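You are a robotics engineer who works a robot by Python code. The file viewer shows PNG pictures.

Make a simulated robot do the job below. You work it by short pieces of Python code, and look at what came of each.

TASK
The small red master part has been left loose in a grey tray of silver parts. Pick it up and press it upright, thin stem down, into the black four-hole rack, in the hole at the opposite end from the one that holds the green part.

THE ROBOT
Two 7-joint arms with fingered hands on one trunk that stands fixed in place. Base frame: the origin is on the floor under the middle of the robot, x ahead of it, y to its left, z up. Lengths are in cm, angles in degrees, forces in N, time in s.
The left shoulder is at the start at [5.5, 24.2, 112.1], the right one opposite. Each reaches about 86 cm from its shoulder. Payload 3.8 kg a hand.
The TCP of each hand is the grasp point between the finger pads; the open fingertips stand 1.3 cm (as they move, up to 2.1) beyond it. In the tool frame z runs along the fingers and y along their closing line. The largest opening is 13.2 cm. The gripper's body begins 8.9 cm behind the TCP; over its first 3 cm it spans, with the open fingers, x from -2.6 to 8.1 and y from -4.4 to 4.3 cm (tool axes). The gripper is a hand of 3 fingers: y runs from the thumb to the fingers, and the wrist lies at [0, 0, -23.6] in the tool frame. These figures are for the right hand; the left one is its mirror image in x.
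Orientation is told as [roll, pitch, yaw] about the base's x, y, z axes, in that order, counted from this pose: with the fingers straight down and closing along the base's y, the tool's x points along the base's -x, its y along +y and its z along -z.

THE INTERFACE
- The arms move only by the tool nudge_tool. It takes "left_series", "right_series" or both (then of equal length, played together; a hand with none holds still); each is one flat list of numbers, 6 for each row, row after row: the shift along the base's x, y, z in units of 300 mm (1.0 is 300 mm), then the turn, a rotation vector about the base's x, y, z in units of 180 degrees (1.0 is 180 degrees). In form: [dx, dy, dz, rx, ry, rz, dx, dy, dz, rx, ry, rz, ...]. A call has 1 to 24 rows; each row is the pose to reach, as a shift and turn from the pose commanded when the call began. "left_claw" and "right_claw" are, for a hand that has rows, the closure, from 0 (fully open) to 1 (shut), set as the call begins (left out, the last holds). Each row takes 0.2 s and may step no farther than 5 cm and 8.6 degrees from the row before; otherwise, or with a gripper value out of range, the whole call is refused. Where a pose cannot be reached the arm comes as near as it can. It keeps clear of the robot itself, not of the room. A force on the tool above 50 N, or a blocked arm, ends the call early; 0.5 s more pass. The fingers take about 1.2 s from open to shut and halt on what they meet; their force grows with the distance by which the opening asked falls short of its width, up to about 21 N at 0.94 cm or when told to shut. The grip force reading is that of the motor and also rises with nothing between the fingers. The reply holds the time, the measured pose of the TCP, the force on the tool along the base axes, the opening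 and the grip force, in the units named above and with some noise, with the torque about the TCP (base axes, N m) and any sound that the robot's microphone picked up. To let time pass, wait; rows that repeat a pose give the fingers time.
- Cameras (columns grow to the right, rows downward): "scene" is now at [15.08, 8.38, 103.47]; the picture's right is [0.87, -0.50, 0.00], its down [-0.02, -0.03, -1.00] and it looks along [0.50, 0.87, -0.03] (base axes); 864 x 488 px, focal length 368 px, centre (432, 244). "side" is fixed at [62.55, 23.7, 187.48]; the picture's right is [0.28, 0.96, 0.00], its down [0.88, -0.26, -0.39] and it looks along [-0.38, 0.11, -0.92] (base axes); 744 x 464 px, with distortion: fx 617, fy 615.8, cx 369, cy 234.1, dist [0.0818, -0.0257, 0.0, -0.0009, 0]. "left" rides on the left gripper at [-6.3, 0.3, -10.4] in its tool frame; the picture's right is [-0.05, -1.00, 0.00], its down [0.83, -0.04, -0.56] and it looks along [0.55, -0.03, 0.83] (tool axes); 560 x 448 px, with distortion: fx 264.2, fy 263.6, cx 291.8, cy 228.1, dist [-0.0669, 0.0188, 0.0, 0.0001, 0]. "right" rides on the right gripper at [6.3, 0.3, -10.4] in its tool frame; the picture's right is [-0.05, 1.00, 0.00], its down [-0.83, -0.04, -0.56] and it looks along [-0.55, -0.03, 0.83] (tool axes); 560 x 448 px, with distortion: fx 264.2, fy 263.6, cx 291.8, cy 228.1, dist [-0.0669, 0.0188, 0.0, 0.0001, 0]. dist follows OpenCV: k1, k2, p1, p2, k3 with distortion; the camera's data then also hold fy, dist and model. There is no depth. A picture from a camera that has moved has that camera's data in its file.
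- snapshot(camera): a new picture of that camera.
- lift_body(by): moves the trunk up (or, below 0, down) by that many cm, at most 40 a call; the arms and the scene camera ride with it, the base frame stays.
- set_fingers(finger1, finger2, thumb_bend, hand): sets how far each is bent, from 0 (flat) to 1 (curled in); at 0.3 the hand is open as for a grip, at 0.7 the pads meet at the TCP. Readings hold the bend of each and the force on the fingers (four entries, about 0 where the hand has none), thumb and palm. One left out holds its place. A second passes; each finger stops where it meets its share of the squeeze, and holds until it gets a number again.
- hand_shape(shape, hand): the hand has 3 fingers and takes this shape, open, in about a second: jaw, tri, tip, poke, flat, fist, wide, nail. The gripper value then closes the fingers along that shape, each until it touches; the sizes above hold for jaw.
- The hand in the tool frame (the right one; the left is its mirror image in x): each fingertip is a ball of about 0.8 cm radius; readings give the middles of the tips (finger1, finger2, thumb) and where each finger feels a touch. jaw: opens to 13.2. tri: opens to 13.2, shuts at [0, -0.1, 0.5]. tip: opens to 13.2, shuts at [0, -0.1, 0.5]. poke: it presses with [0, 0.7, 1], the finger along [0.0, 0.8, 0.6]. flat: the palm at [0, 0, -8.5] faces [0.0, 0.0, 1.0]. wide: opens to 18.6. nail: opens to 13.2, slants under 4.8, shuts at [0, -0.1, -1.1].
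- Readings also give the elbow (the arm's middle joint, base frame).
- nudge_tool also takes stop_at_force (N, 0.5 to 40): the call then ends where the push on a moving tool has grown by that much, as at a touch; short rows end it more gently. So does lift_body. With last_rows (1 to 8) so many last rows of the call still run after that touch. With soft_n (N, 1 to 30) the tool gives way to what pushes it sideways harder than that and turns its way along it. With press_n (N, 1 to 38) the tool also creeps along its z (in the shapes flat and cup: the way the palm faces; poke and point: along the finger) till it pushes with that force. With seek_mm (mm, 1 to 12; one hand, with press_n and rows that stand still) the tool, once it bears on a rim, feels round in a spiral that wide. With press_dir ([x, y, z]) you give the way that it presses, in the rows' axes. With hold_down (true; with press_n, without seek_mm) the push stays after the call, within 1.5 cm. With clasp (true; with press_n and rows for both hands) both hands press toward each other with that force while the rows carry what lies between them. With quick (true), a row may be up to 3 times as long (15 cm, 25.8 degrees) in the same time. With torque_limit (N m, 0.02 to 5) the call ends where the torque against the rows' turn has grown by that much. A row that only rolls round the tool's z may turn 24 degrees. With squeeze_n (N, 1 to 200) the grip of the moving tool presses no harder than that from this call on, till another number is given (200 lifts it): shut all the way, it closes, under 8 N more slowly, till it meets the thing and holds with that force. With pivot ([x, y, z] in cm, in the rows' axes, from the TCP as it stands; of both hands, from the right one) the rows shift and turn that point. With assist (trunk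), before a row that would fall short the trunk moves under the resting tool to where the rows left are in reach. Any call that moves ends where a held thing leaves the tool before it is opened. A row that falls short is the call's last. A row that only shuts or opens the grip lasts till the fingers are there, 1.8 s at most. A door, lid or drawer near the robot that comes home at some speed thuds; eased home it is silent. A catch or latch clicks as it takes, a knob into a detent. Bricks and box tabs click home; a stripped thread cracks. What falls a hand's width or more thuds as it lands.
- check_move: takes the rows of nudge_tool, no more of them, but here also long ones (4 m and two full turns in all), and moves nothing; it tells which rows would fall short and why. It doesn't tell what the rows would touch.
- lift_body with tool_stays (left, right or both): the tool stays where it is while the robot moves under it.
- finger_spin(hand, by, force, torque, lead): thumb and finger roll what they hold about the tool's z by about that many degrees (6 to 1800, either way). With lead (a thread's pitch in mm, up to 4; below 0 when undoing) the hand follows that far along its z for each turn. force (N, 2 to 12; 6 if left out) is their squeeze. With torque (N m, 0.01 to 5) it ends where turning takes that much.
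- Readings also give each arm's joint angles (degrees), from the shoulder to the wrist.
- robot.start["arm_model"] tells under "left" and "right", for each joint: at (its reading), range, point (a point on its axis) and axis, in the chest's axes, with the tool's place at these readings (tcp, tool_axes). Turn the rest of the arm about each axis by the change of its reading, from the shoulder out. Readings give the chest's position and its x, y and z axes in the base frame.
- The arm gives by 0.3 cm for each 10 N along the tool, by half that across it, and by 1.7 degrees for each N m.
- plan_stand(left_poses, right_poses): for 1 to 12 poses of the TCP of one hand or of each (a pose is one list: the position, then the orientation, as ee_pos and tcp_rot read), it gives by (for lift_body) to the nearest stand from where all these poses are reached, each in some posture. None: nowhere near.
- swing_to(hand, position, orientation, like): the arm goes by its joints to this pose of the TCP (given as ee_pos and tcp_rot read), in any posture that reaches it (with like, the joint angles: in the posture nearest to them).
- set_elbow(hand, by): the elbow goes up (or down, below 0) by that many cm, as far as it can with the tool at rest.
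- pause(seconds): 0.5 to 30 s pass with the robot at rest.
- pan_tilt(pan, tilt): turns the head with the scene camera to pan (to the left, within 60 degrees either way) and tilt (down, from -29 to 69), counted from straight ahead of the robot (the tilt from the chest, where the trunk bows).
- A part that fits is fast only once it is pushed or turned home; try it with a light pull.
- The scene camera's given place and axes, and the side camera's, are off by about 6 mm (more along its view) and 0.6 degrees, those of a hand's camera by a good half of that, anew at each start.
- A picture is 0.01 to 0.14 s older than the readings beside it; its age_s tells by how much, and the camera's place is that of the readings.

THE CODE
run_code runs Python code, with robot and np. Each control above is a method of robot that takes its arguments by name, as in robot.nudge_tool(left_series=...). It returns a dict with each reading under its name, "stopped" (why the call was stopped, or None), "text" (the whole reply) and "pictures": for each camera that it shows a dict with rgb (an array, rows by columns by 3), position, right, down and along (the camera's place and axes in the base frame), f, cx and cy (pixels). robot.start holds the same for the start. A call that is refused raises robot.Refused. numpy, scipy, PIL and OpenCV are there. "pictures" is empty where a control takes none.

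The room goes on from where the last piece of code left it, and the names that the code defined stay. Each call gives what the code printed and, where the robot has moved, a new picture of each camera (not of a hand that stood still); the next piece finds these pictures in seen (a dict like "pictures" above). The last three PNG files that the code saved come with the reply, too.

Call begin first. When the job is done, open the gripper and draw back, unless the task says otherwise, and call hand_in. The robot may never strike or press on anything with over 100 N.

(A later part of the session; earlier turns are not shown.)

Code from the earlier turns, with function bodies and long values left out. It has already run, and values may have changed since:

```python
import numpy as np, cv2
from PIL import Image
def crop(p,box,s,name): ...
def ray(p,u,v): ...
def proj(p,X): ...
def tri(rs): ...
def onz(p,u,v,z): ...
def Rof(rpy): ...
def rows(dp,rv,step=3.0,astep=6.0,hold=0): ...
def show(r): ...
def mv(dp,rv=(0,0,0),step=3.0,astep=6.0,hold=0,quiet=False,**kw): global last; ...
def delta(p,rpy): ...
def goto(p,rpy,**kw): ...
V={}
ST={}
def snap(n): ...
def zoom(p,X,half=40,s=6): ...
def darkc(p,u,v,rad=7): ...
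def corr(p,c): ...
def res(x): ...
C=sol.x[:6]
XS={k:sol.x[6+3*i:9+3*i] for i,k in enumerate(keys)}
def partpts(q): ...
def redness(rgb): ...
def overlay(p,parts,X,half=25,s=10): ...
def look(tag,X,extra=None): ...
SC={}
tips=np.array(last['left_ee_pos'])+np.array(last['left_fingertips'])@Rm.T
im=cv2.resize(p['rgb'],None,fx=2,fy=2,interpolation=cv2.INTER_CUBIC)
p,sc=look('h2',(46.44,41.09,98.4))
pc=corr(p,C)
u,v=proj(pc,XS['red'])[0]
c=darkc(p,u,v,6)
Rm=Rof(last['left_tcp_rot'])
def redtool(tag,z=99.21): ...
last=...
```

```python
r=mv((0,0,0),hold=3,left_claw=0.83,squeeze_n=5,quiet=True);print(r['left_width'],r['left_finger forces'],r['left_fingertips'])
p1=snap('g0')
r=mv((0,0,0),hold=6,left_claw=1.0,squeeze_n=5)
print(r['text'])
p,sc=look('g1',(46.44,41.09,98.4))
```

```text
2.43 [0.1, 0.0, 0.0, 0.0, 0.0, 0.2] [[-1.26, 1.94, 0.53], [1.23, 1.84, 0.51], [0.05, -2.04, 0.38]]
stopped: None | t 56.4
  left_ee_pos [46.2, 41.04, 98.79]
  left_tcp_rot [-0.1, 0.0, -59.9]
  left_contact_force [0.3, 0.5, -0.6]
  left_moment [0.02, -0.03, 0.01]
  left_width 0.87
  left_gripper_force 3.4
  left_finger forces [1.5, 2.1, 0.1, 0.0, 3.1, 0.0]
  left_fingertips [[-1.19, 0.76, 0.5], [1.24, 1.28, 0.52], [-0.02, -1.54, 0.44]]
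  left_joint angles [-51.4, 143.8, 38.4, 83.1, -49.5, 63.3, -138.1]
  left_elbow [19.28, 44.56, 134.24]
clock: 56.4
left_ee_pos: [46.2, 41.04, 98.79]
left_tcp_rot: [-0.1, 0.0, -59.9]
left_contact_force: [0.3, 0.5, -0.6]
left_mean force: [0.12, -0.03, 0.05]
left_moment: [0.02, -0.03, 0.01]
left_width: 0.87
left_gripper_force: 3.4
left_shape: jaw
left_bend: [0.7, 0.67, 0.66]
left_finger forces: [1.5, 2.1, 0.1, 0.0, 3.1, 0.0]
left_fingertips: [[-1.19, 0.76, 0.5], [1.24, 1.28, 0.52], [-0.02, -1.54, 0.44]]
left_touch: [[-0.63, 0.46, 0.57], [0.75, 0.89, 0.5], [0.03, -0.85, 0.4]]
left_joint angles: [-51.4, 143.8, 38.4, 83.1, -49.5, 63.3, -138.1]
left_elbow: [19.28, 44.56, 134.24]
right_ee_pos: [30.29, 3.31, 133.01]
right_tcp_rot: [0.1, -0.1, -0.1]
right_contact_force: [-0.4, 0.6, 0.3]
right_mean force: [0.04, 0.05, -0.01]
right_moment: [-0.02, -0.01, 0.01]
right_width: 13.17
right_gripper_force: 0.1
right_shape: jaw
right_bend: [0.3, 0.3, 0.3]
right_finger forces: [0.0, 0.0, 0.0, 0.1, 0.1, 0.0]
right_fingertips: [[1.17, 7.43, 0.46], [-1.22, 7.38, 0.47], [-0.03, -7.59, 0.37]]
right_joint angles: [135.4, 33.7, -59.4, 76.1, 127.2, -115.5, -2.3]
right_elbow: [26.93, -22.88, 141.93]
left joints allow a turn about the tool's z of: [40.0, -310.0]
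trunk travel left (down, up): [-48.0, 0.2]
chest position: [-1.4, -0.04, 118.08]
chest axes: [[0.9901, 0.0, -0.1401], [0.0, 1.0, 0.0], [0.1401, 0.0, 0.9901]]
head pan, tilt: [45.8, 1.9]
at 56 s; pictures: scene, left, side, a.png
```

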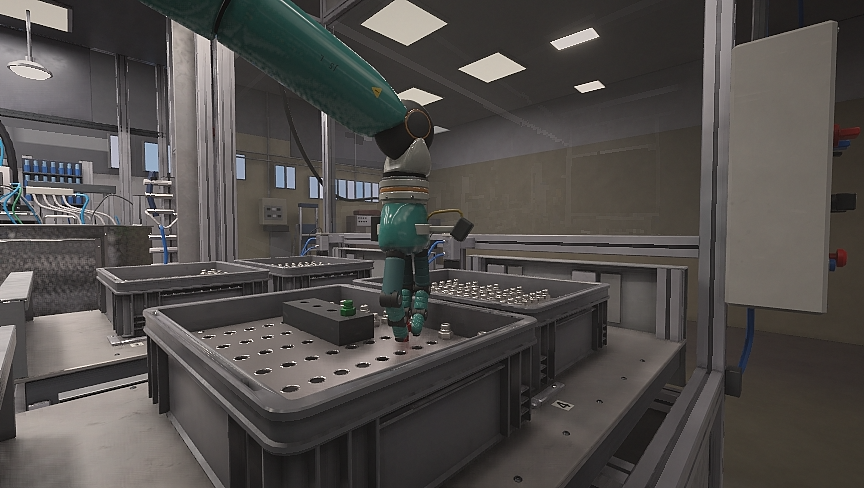

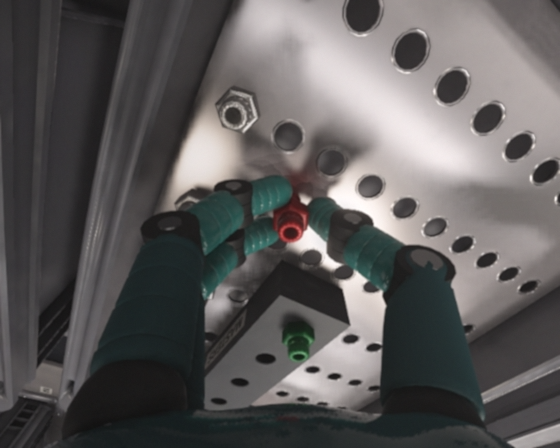

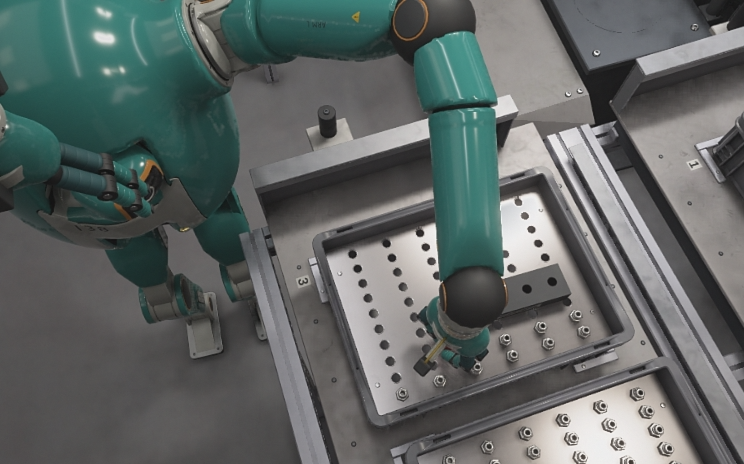

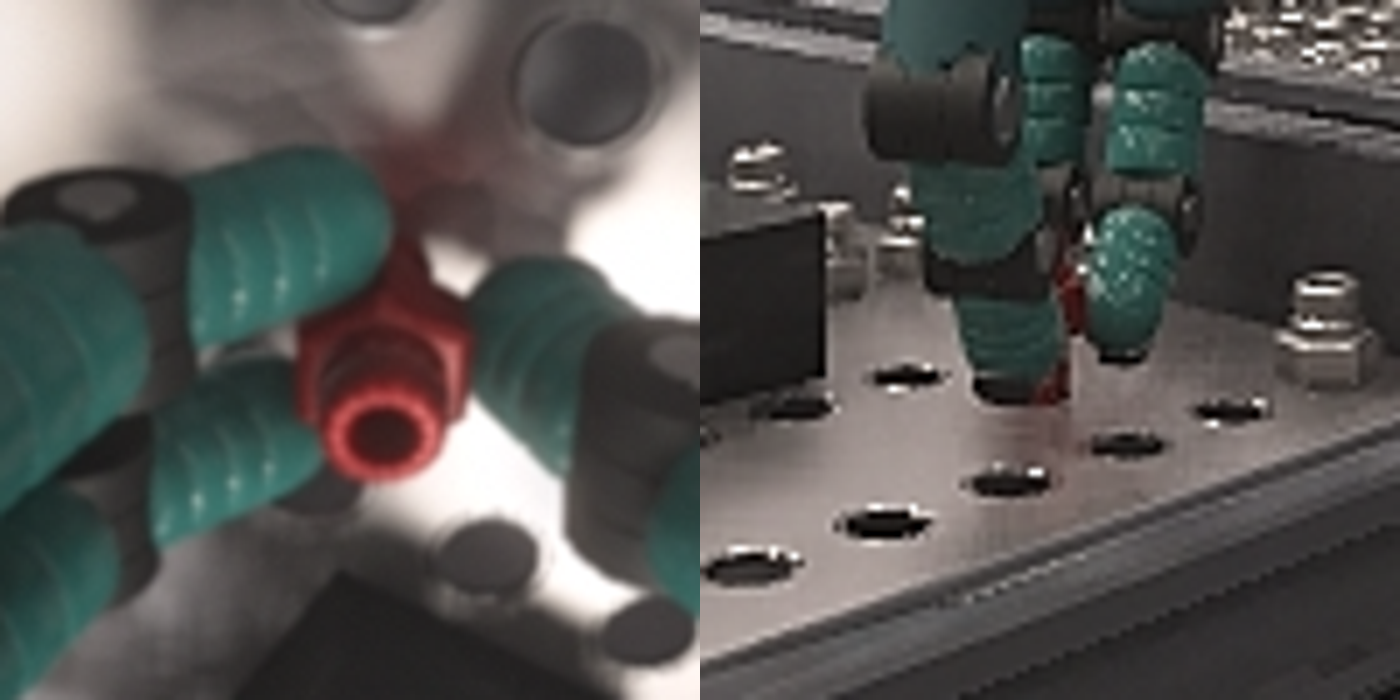

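```python
r=mv((0,0,0),hold=3,left_claw=1.0,squeeze_n=12,quiet=True);print(r['left_width'],r['left_finger forces'],r['left_fingertips'],r.get('left_touch'))
snap('g2')
r=mv((0,0,6.4),step=0.8,hold=2);print(r.get('left_touch'))
p,sc=look('g3',np.array(last['left_ee_pos'])+(0,0,-0.4))
```

```text
0.92 [4.3, 4.3, 0.1, 0.0, 6.5, 0.0] [[-1.19, 0.76, 0.5], [1.16, 1.21, 0.46], [-0.04, -1.43, 0.3]] [[-0.57, 0.5, 0.55], [0.59, 0.91, 0.47], [-0.05, -0.68, 0.44]]
stopped: None | t 59.4
  left_ee_pos [46.25, 41.06, 104.98]
  left_tcp_rot [-0.1, 0.0, -59.9]
  left_contact_force [0.0, -0.8, -0.7]
  left_moment [0.0, -0.01, -0.02]
  left_width 0.92
  left_gripper_force 8.4
  left_finger forces [4.4, 4.2, 0.1, 0.0, 6.4, 0.1]
  left_fingertips [[-1.19, 0.76, 0.5], [1.16, 1.21, 0.46], [-0.04, -1.43, 0.3]]
  left_joint angles [-44.0, 142.3, 38.6, 81.1, -48.6, 72.3, -138.7]
  left_elbow [17.4, 44.77, 135.74]
[[-0.57, 0.52, 0.5], [0.68, 0.87, 0.53], [0.0, -0.65, 0.44]]
at 59 s; pictures: scene, left, side, a.png
```

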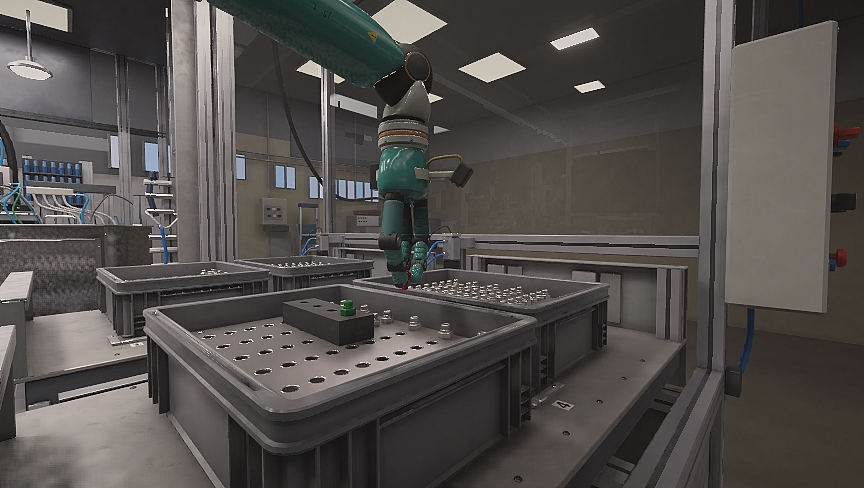

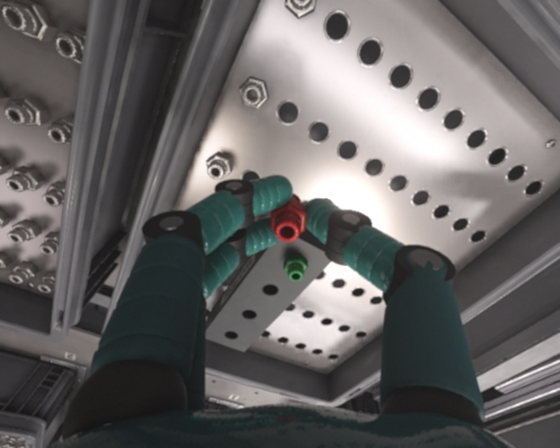

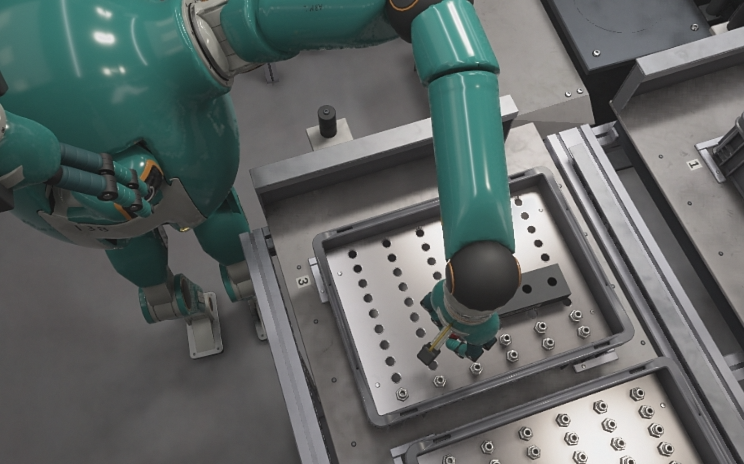

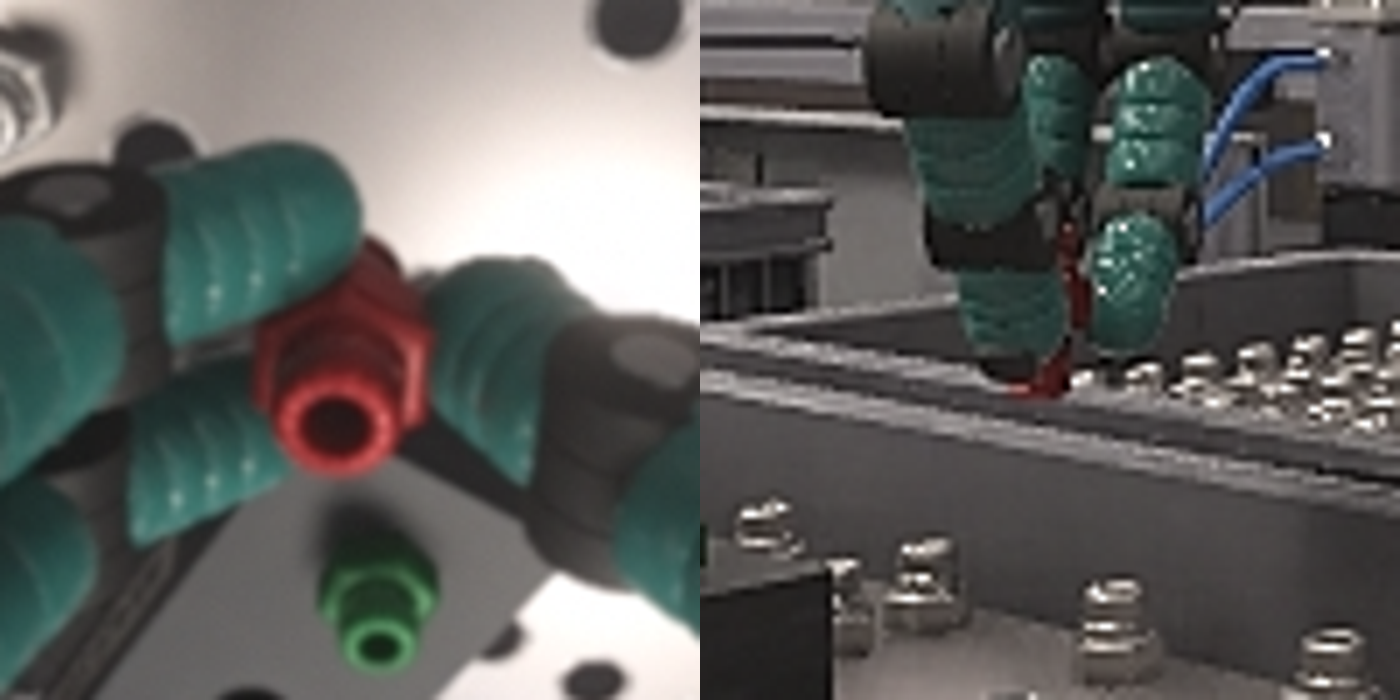

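```python
r=goto((42,52,106),(0,0,0),step=2,astep=5,hold=2);print(r.get('left_touch'))
p,sc=look('c1',np.array(last['left_ee_pos'])+(0,0,-0.4))
def cr(p,box=(255,180,325,250),s=8):
    return np.array(Image.fromarray(p['rgb']).crop(box).resize(((box[2]-box[0])*s,(box[3]-box[1])*s),Image.BICUBIC))
Image.fromarray(np.vstack([np.hstack([cr(V[n]) for n in ['h3','g1']]),np.hstack([cr(V[n]) for n in ['g3','c1']])])).save('b.png')
```

```text
stopped: None | t 62.3
  left_ee_pos [42.04, 52.06, 106.08]
  left_tcp_rot [0.3, -0.1, -0.3]
  left_contact_force [0.4, 0.1, -0.4]
  left_moment [0.02, 0.02, 0.01]
  left_width 0.91
  left_gripper_force 8.5
  left_finger forces [4.4, 4.8, 0.0, 0.0, 6.9, 0.0]
  left_fingertips [[-1.19, 0.76, 0.5], [1.16, 1.21, 0.46], [-0.04, -1.43, 0.3]]
  left_joint angles [-39.9, 133.2, 29.0, 76.4, -50.1, 75.4, -93.0]
  left_elbow [12.91, 48.22, 135.33]
[[-0.65, 0.46, 0.44], [0.66, 0.98, 0.42], [-0.03, -0.73, 0.39]]
at 62 s; pictures: scene, left, side, a.png, b.png
```

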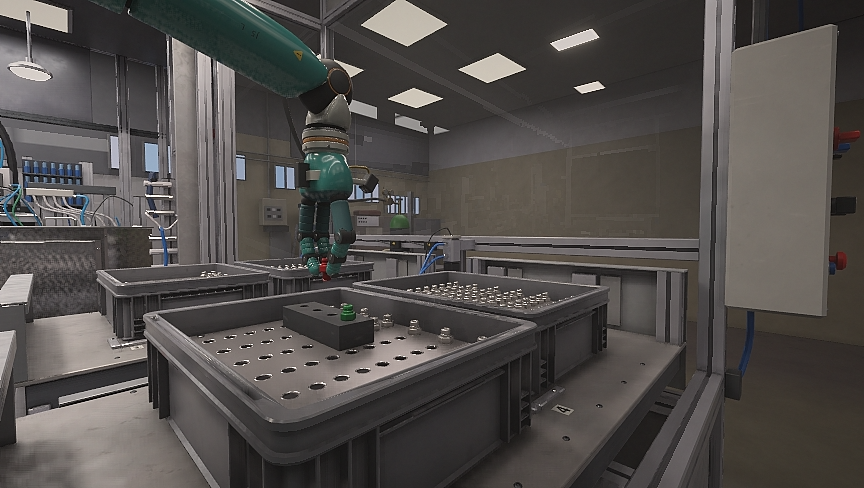

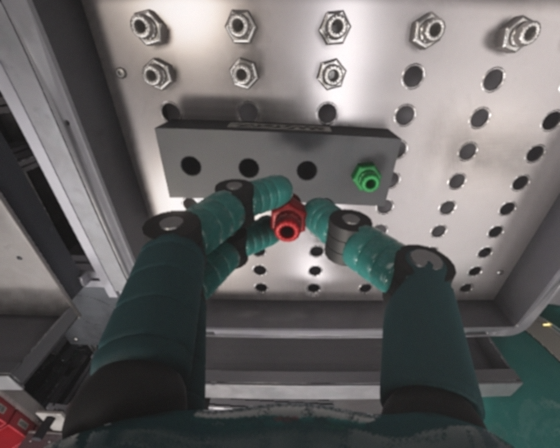

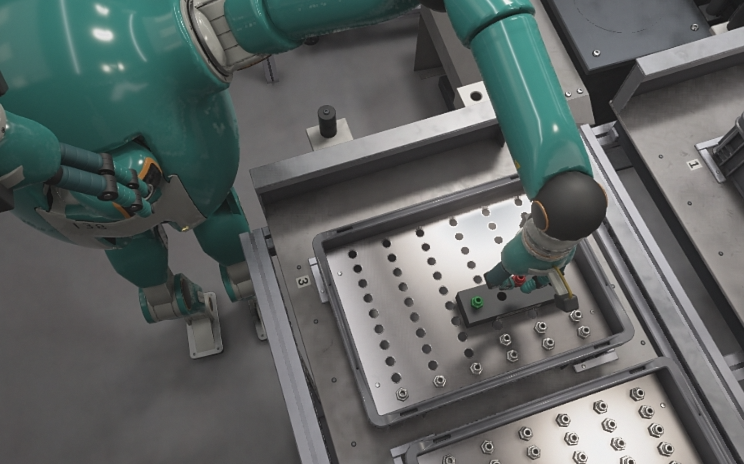

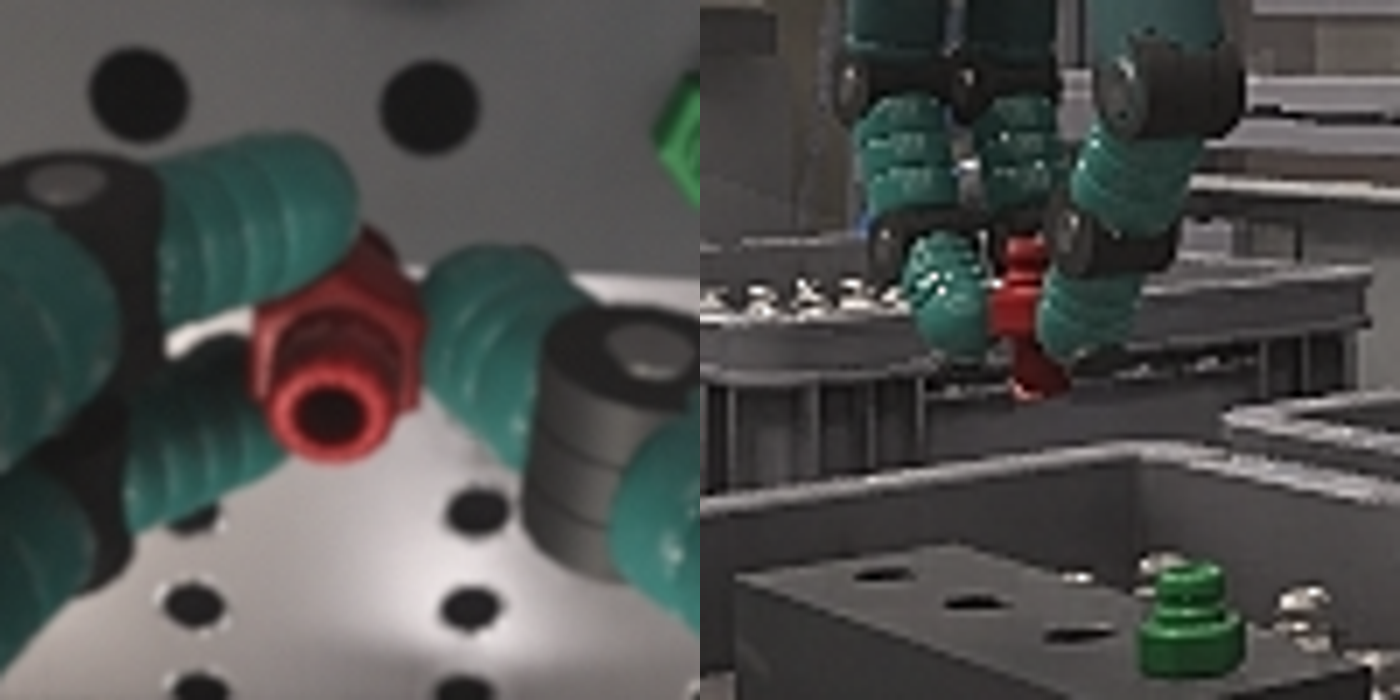

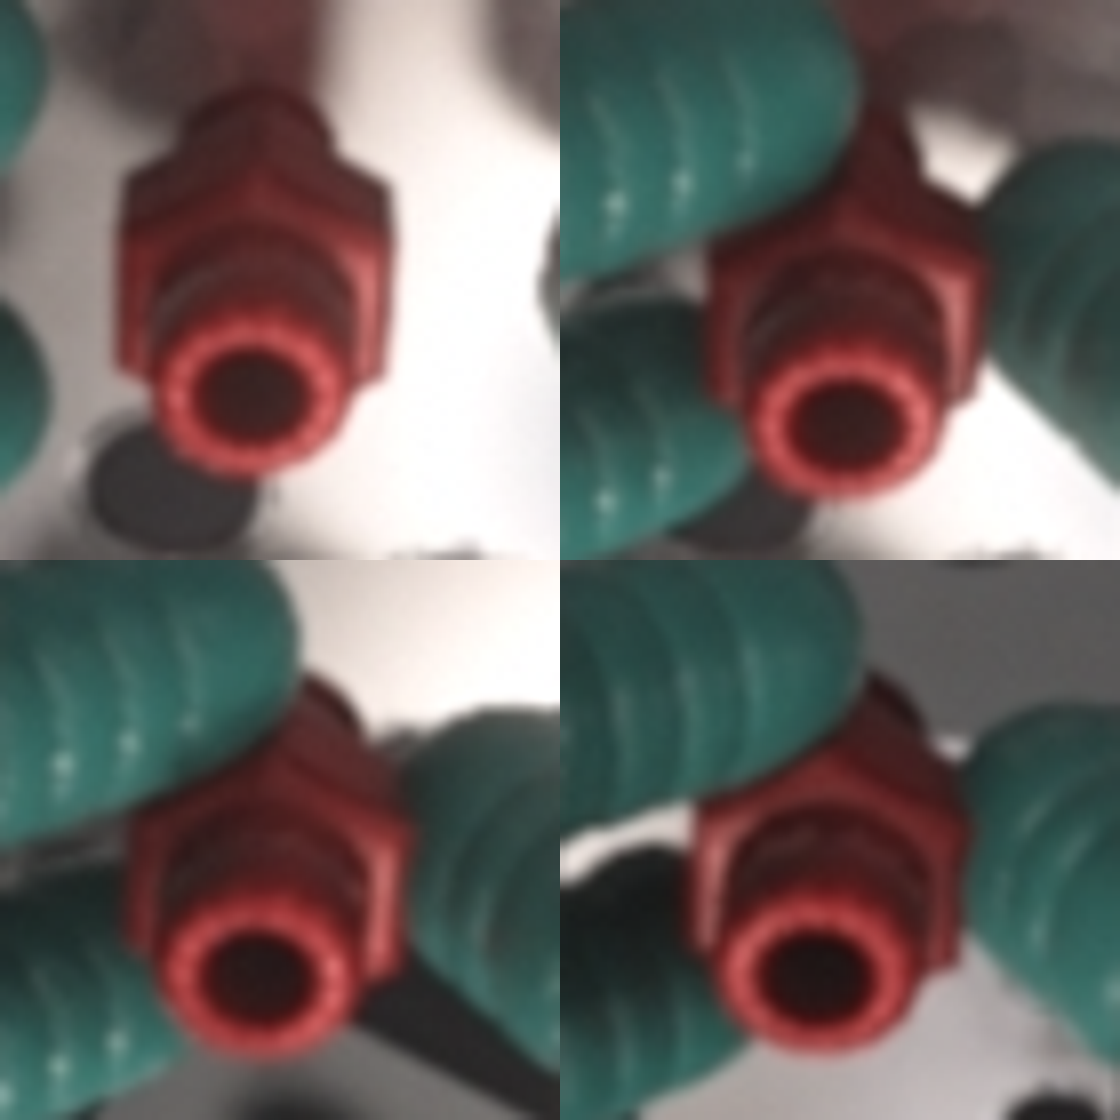

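```python
dp,rv=delta((30,29,109),(0,0,0));print(robot.check_move(left_series=rows(dp,rv,3,6))['text'])
r=goto((30,29,109),(0,0,0),step=2,astep=5,hold=2)
zs=[]
def sview(tag):
    snap(tag);sc=robot.snapshot(camera='scene')['pictures']['scene'];SC[tag]=sc
    z,o=zoom(sc,np.array(last['left_ee_pos'])+(0,0,-0.8),35,8);print(tag,o,sc['position']);return z
zs.append(sview('s0'))
for t,y in [('s45',45),('s90',90)]:
    r=mv((0,0,0),(0,0,45),astep=5,hold=2,quiet=True);print(r['stopped'],r['left_ee_pos'],r['left_tcp_rot'],r['left_finger forces'])
    zs.append(sview(t))
Image.fromarray(np.hstack(zs)).save('a.png')
```

```text
every row is in reach
left fingertips at the last pose, as now bent (base frame): [[31.1, 29.8, 108.5], [28.7, 30.2, 108.5], [30.0, 27.6, 108.7]]
stopped: None | t 65.7
  left_ee_pos [29.96, 28.97, 108.82]
  left_tcp_rot [0.2, 0.1, 0.0]
  left_contact_force [0.1, 0.7, -0.1]
  left_moment [0.0, 0.01, 0.01]
  left_width 0.89
  left_gripper_force 7.8
  left_finger forces [4.4, 5.9, 0.0, 0.0, 6.9, 0.0]
  left_fingertips [[-1.19, 0.76, 0.5], [1.23, 1.08, 0.38], [-0.04, -1.43, 0.3]]
  left_joint angles [-10.2, 131.0, 31.4, 125.6, -52.4, 74.5, -45.0]
  left_elbow [7.72, 48.02, 138.84]
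s0 (299, 244) [ 17.57   6.94 111.17]
None [29.95, 28.97, 108.84] [0.1, 0.3, 45.2] [4.4, 5.7, 0.1, 0.1, 6.9, 0.0]
s45 (299, 245) [ 17.55   6.93 111.26]
None [30.0, 28.95, 108.83] [0.2, 0.1, 90.1] [4.4, 5.6, 0.1, 0.0, 7.0, 0.0]
s90 (300, 246) [ 17.58   6.92 111.29]
at 70 s; pictures: scene, left, side, a.png
```

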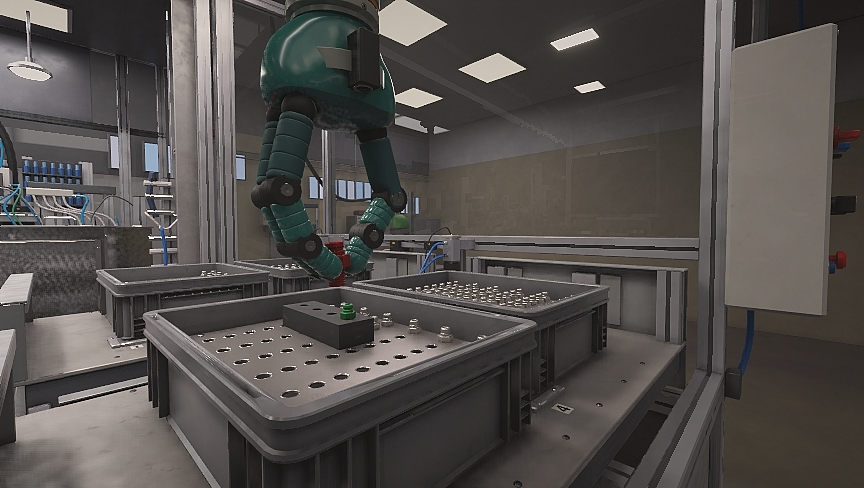

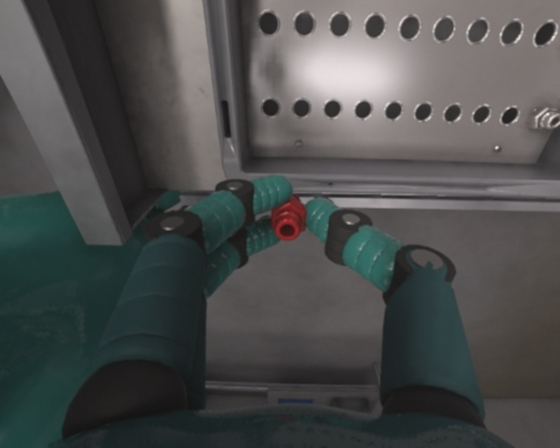

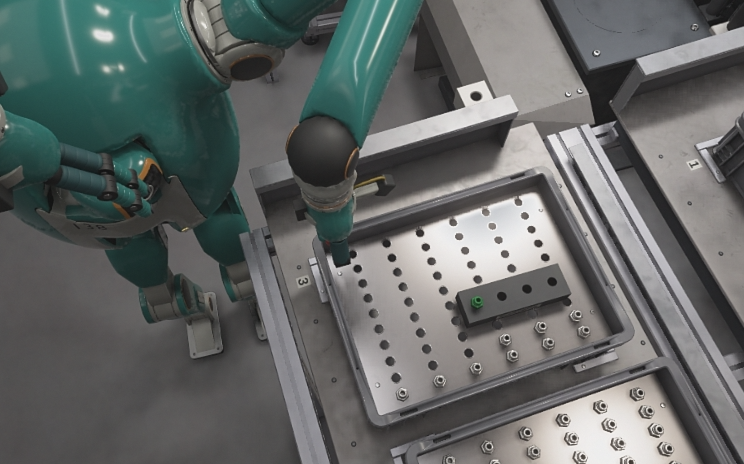

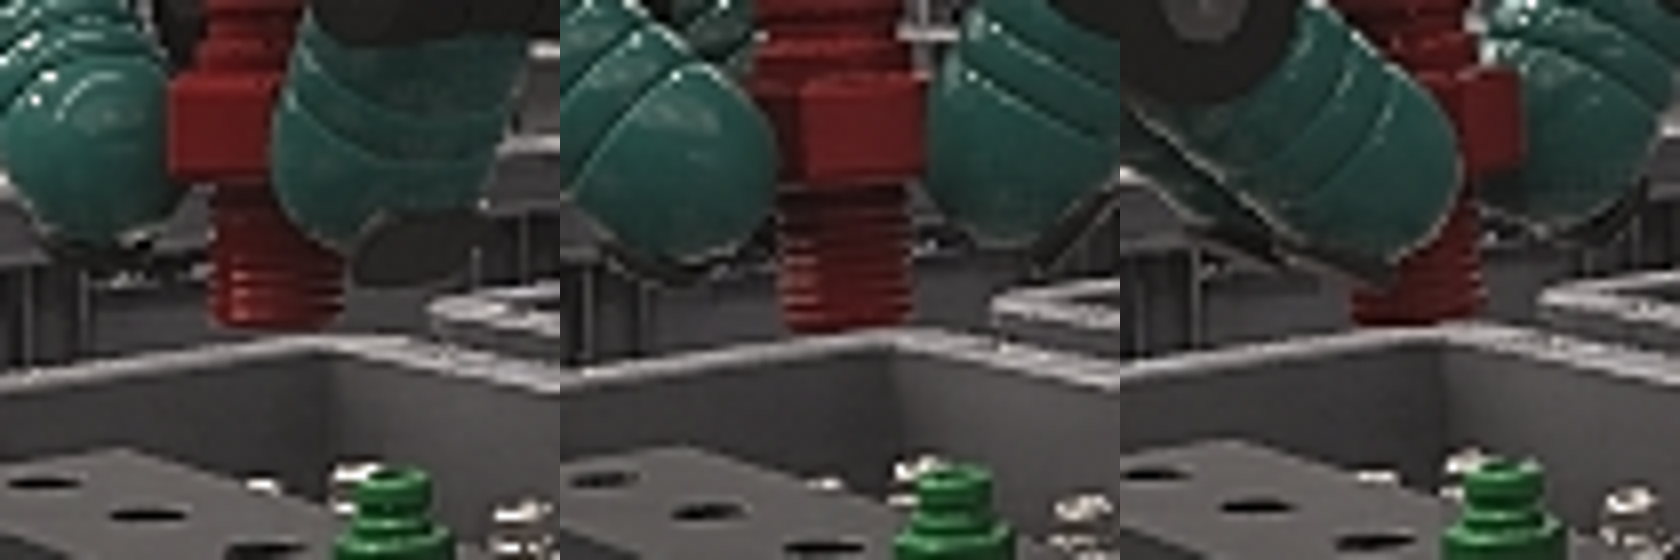

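```python
zs=[]
for t in ['s0','s45','s90']:
    zs.append(cr(SC[t],(305,230,365,296),9))
Image.fromarray(np.hstack(zs)).save('a.png')
Image.fromarray(np.hstack([cr(V[n]) for n in ['c1','s0','s90']])).save('b.png')
for t in ['s0','s45','s90']:
    a=SC[t]['rgb'].astype(float); m=(a[...,0]-a[...,1])
    print(t)
    for v in range(238,290,2):
        w=np.where(m[v,315:355]>18)[0]
        if len(w): print('  ',v,w.min()+315,w.max()+315,end=';')
    print()
```

```text
s0
   240 324 335;   242 324 336;   244 324 336;   246 325 335;   248 324 335;   250 323 334;   252 322 334;   254 320 333;   256 320 332;   258 320 332;   260 320 332;   262 320 332;   264 320 332;   266 321 331;   270 326 332;   272 326 334;   274 325 335;   276 325 338;   278 325 339;   280 325 340;   282 325 340;   284 325 339;
s45
   240 325 340;   242 323 341;   244 323 341;   246 324 340;   248 325 340;   250 324 342;   252 323 342;   254 323 344;   256 323 344;   258 325 343;   260 327 343;   262 327 343;   264 328 344;   266 328 343;   268 330 340;   270 336 337;   272 331 340;   274 329 341;   276 327 341;   278 327 342;   280 326 342;   282 326 342;   284 326 342;   286 328 335;
s90
   240 334 341;   242 325 342;   244 325 343;   246 327 342;   248 332 342;   250 332 343;   252 333 343;   254 336 347;   256 338 349;   258 340 349;   260 341 349;   262 342 349;   264 343 349;   266 343 348;   272 342 343;   274 341 343;   276 339 344;   278 336 344;   280 335 344;   282 329 345;   284 329 344;   286 330 340;
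at 70 s; pictures: a.png, b.png
```

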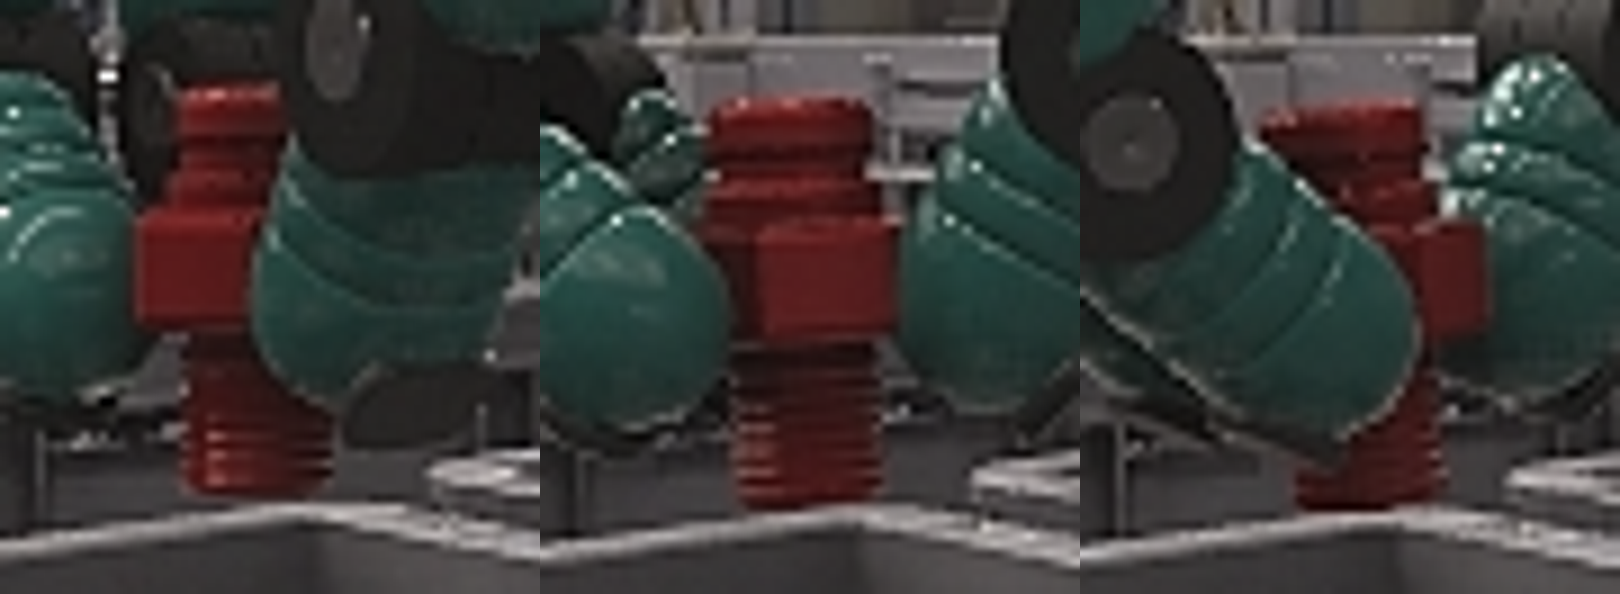

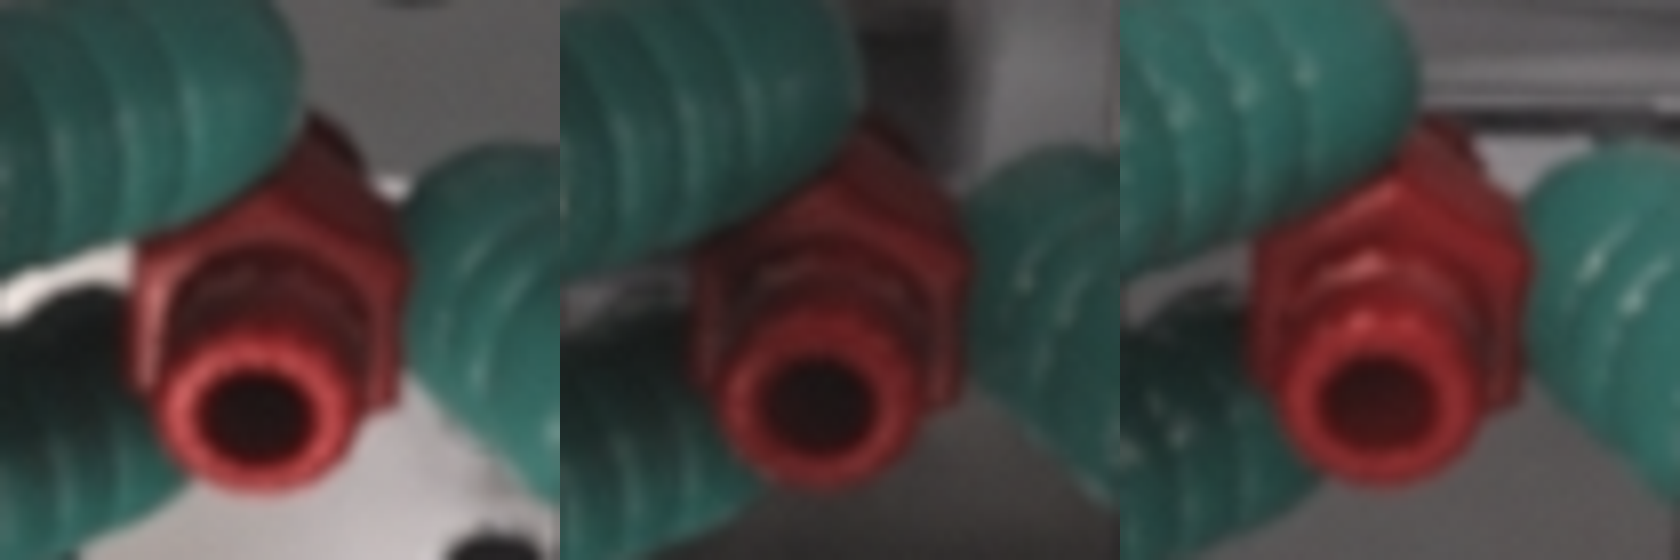

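```python
ax_t=np.array([0.037,-0.059,1]);ax_t/=np.linalg.norm(ax_t)
def parttool(p,pos,rpy,ztop=-0.5):
    pc=corr(p,C);Rm=Rof(rpy);c=darkc(p,287.3,230.6,7)
    o,r=ray(pc,c[0],c[1]);o=Rm.T@(o-pos);r=Rm.T@r
    top=o+r*(ztop-o[2])/r[2]
    return top,top+2.95*ax_t,c
top,bot,c=parttool(V['s90'],*ST['s90']);print(top,bot,c)
rpy=(3.4,-2.1,0);print(Rof(rpy)@ax_t)
H=XS['h4'].copy()
tcp_touch=H-Rof(rpy)@bot;print(tcp_touch)
r=goto((36,44,108),(0,0,30),step=2,astep=5,quiet=True)
r=goto(tcp_touch+(0,0,4.5),rpy,step=2,astep=5,hold=2,quiet=True)
r=mv((0,0,-2.5),step=0.7,hold=3,stop_at_force=3)
p,sc=look('i0',H+(0,0,1.5))
top,bot,c=parttool(p,*ST['i0']);print(top,bot,c)
pc=corr(p,C)
for k in ['h4','h3']:
    u,v=proj(pc,XS[k])[0];c=darkc(p,u,v,14);print(k,(u,v),c, None if c is None else onz(pc,c[0],c[1],99.2))
print('stem bottom',ST['i0'][0]+Rof(ST['i0'][1])@bot)
```

```text
[ 0.32  0.3  -0.5 ] [0.43 0.13 2.44] (np.float64(286.6579231433506), np.float64(229.71302121885023), np.float64(6.349483169673398))
[-0.  0. -1.]
[ 42.21  58.63 101.62]
stopped: None | t 77.4
  left_ee_pos [42.3, 58.62, 103.7]
  left_tcp_rot [3.3, -2.0, 0.1]
  left_contact_force [-0.1, -0.3, -0.7]
  left_moment [0.03, 0.0, 0.01]
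  left_width 0.95
  left_gripper_force 8.7
  left_finger forces [5.4, 5.5, 0.0, 0.0, 7.5, 0.1]
  left_fingertips [[-1.19, 0.76, 0.5], [1.25, 1.06, 0.37], [-0.04, -1.43, 0.3]]
  left_joint angles [-44.2, 132.1, 26.3, 69.1, -49.9, 71.0, -101.2]
  left_elbow [13.45, 49.13, 133.57]
[ 0.28  0.12 -0.5 ] [ 0.39 -0.05  2.44] (np.float64(287.15841830754806), np.float64(231.15707044069387), np.float64(6.51419117787286))
h4 (np.float64(289.3785210163165), np.float64(190.4714951216903)) None None
h3 (np.float64(353.04323536139515), np.float64(195.37195793279184)) (np.float64(353.1360933110955), np.float64(193.84703629740167), np.float64(10.645107772184812)) [41.98 54.92 99.2 ]
stem bottom [ 42.    58.71 101.25]
at 77 s; pictures: scene, left, side, a.png
```

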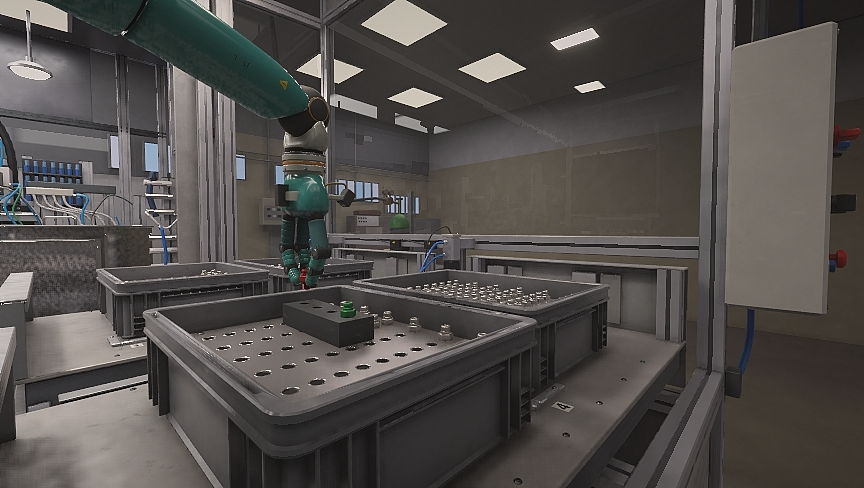

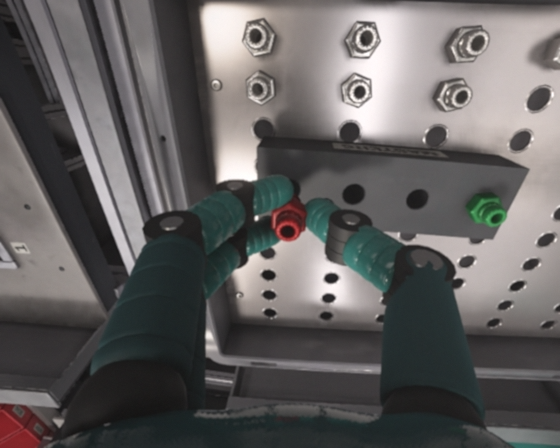

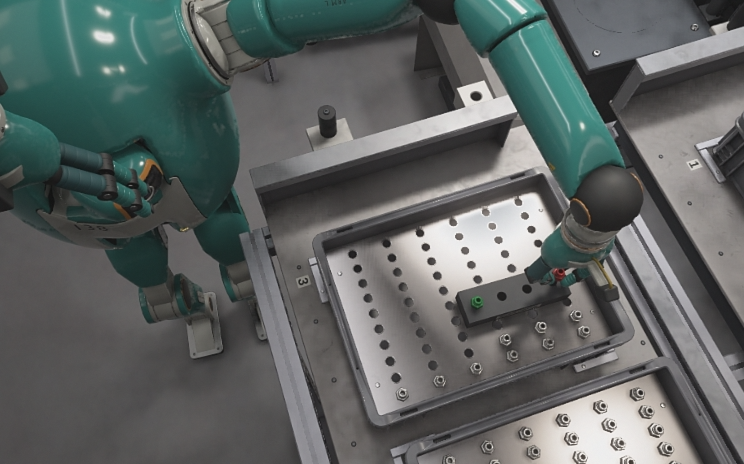

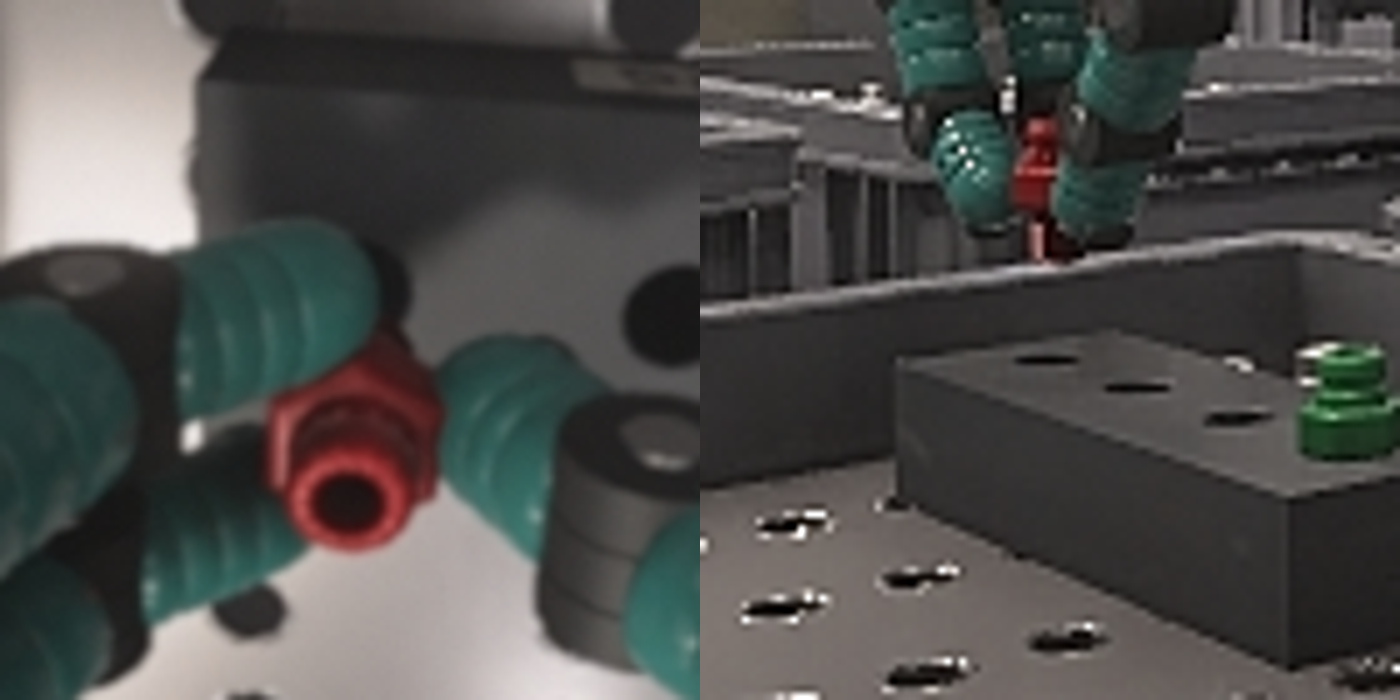

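```python
def check(tag):
    p,sc=look(tag,H+(0,0,1.0))
    pc=corr(p,C);Rm=Rof(last['left_tcp_rot'])
    c=darkc(p,287.3,230.6,7);o,r=ray(pc,c[0],c[1])
    tcp=p['position']-Rm@np.array([-6.3,0.3,-10.4])
    t=(-0.5-(o-tcp)@Rm[:,2])/(r@Rm[:,2]);top=o+t*r;b=top+2.95*Rm@ax_t
    off=[]
    for k in ['h3','h2']:
        u,v=proj(pc,XS[k])[0];cc=darkc(p,u,v,14)
        if cc: off.append(onz(pc,cc[0],cc[1],99.2)-XS[k])
    print('px',np.round(c,2),'tcp',tcp,'bottom',b,'offs',np.array(off),'err',H+np.mean(off,0)-b)
    a=np.clip(255*(cr(p,(250,170,330,250),9)/255.)**0.6,0,255).astype(np.uint8)
    z=zoom(sc,H+(0,0,1.0),24,15)[0];z=np.clip(255*(z/255.)**0.7,0,255).astype(np.uint8)
    Image.fromarray(np.hstack([a,z])).save('a.png')
r=mv((-0.08,0.18,-1.6),step=0.4,hold=3,stop_at_force=2)
check('i1')
```

```text
stopped: None | t 79.2
  left_ee_pos [42.13, 58.8, 101.9]
  left_tcp_rot [3.3, -2.0, 0.1]
  left_contact_force [-0.2, -0.2, -0.5]
  left_moment [0.0, 0.0, 0.0]
  left_width 0.94
  left_gripper_force 8.6
  left_finger forces [5.3, 5.7, 0.0, 0.0, 7.3, 0.0]
  left_fingertips [[-1.19, 0.76, 0.5], [1.25, 1.06, 0.37], [-0.04, -1.43, 0.3]]
  left_joint angles [-46.2, 132.2, 26.2, 69.9, -49.5, 68.5, -101.2]
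  left_elbow [13.27, 49.08, 133.18]
px [287.11 231.14   6.52] tcp [ 42.14  58.6  102.26] bottom [41.96 58.72 99.81] offs [[ 0.03 -0.14  0.01]] err [-0.06  0.05 -0.63]
at 79 s; pictures: scene, left, side, a.png
```

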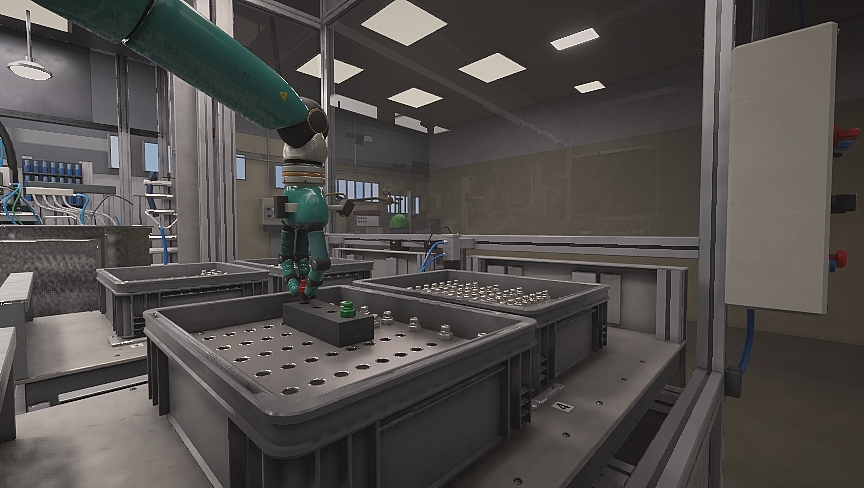

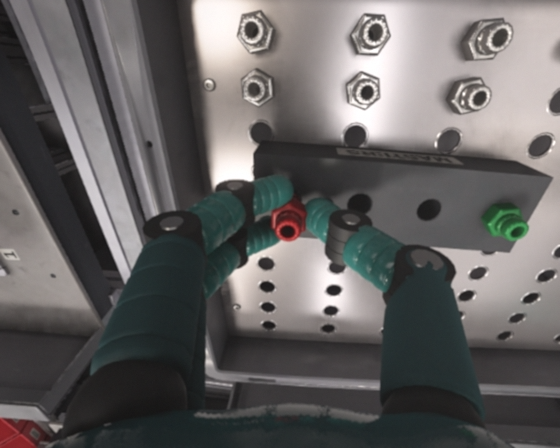

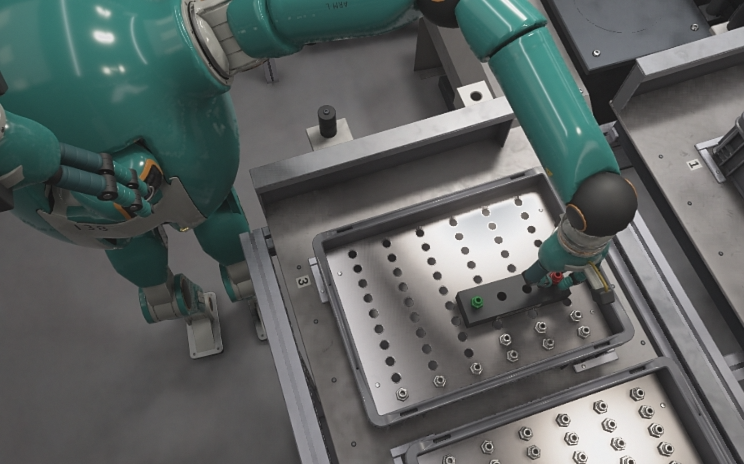

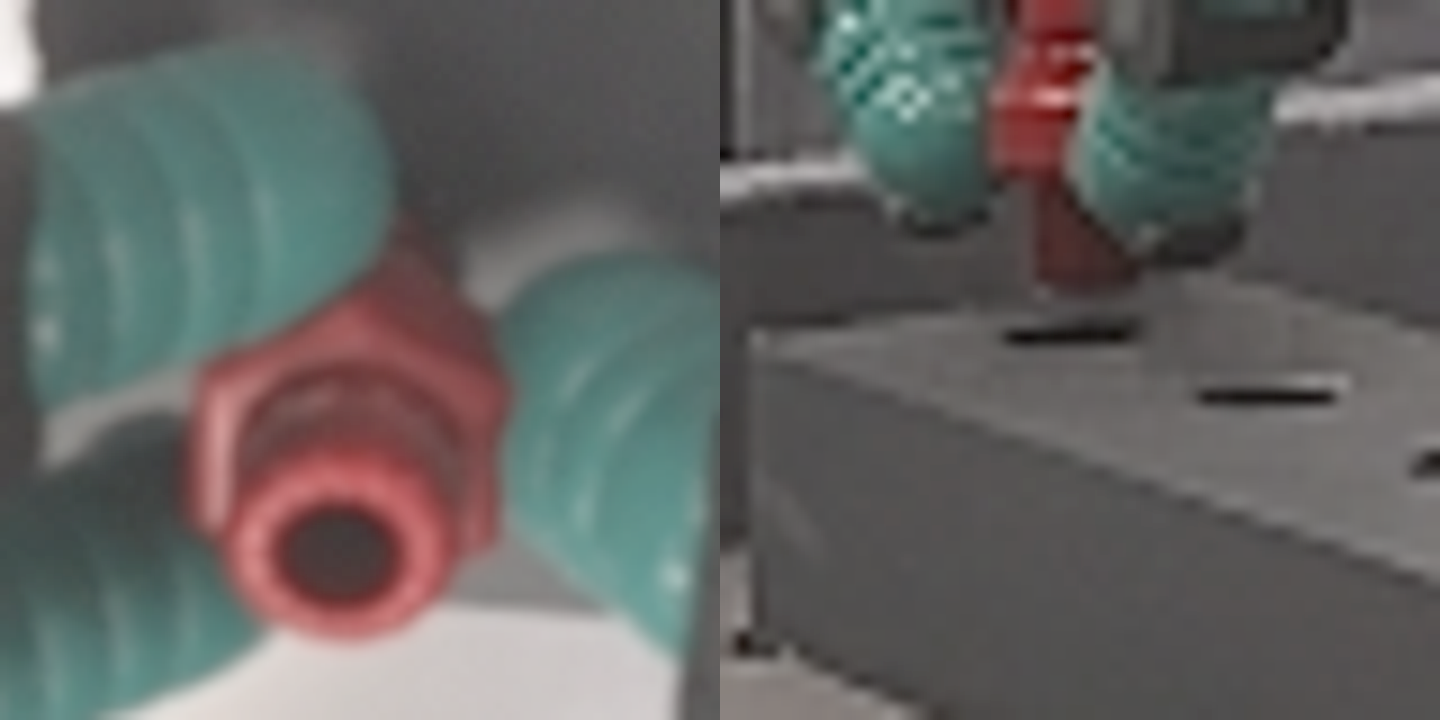

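```python
r=mv((-0.11,0.06,-0.15),hold=2,quiet=True)
r=mv((0,0,-1.4),step=0.1,hold=2,stop_at_force=3)
print(r['text'][:300]);print(r.get('left_touch'))
check('i2')
```

```text
stopped: stopped in row 11 (left hand): the force on the tool changed by as much as was asked; the commanded pose now lies on the row's line, as far along as the tool got | t 82.5
  left_ee_pos [42.07, 58.82, 101.31]
  left_tcp_rot [3.3, -2.0, 0.1]
  left_contact_force [-0.4, 0.0, 1.0]
  left_moment [-0.01, 0.0, -0.03]
  left_width 0.84
  left_gripper_force 10.2
  left_finger forces [5.5, 6.5, 0.0, 0.0, 9.1, 0.1]
  left_fingertips [[-1.19, 0.76, 0.5], [1.14, 1.11, 0.48], [0.0, -1.28, 0.28]]
  left_joint angles [-47.2, 132.1, 26.1, 70.3, -49.3, 67.2, -101.3]
  left_elbow [13.83, 49.03, 132.88]
clock: 82.5
left_ee_pos: [42.07, 58.82, 101.31]
left_tcp_rot: [3.3, -2.0, 0.1]
left_contact_force: [-0.4, 0.0, 1.0]
left_moment: [-0.01, 0.0, -0.03]
left_width: 0.84
left_gripper_force: 10.2
left_shape: jaw
left_bend: [0.7, 0.68, 0.66]
left_finger forces: [5.5, 6.5, 0.0, 0.0, 9.1, 0.1]
left_fingerti
[[-0.61, 0.56, 0.56], [0.69, 0.91, 0.55], [-0.07, -0.78, 0.5]]
px [285.72 230.63   6.52] tcp [ 41.98  58.75 101.25] bottom [41.84 58.95 98.8 ] offs [[0.11 0.04 0.01]] err [ 0.13 -0.    0.38]
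at 83 s; pictures: scene, left, side, a.png
```

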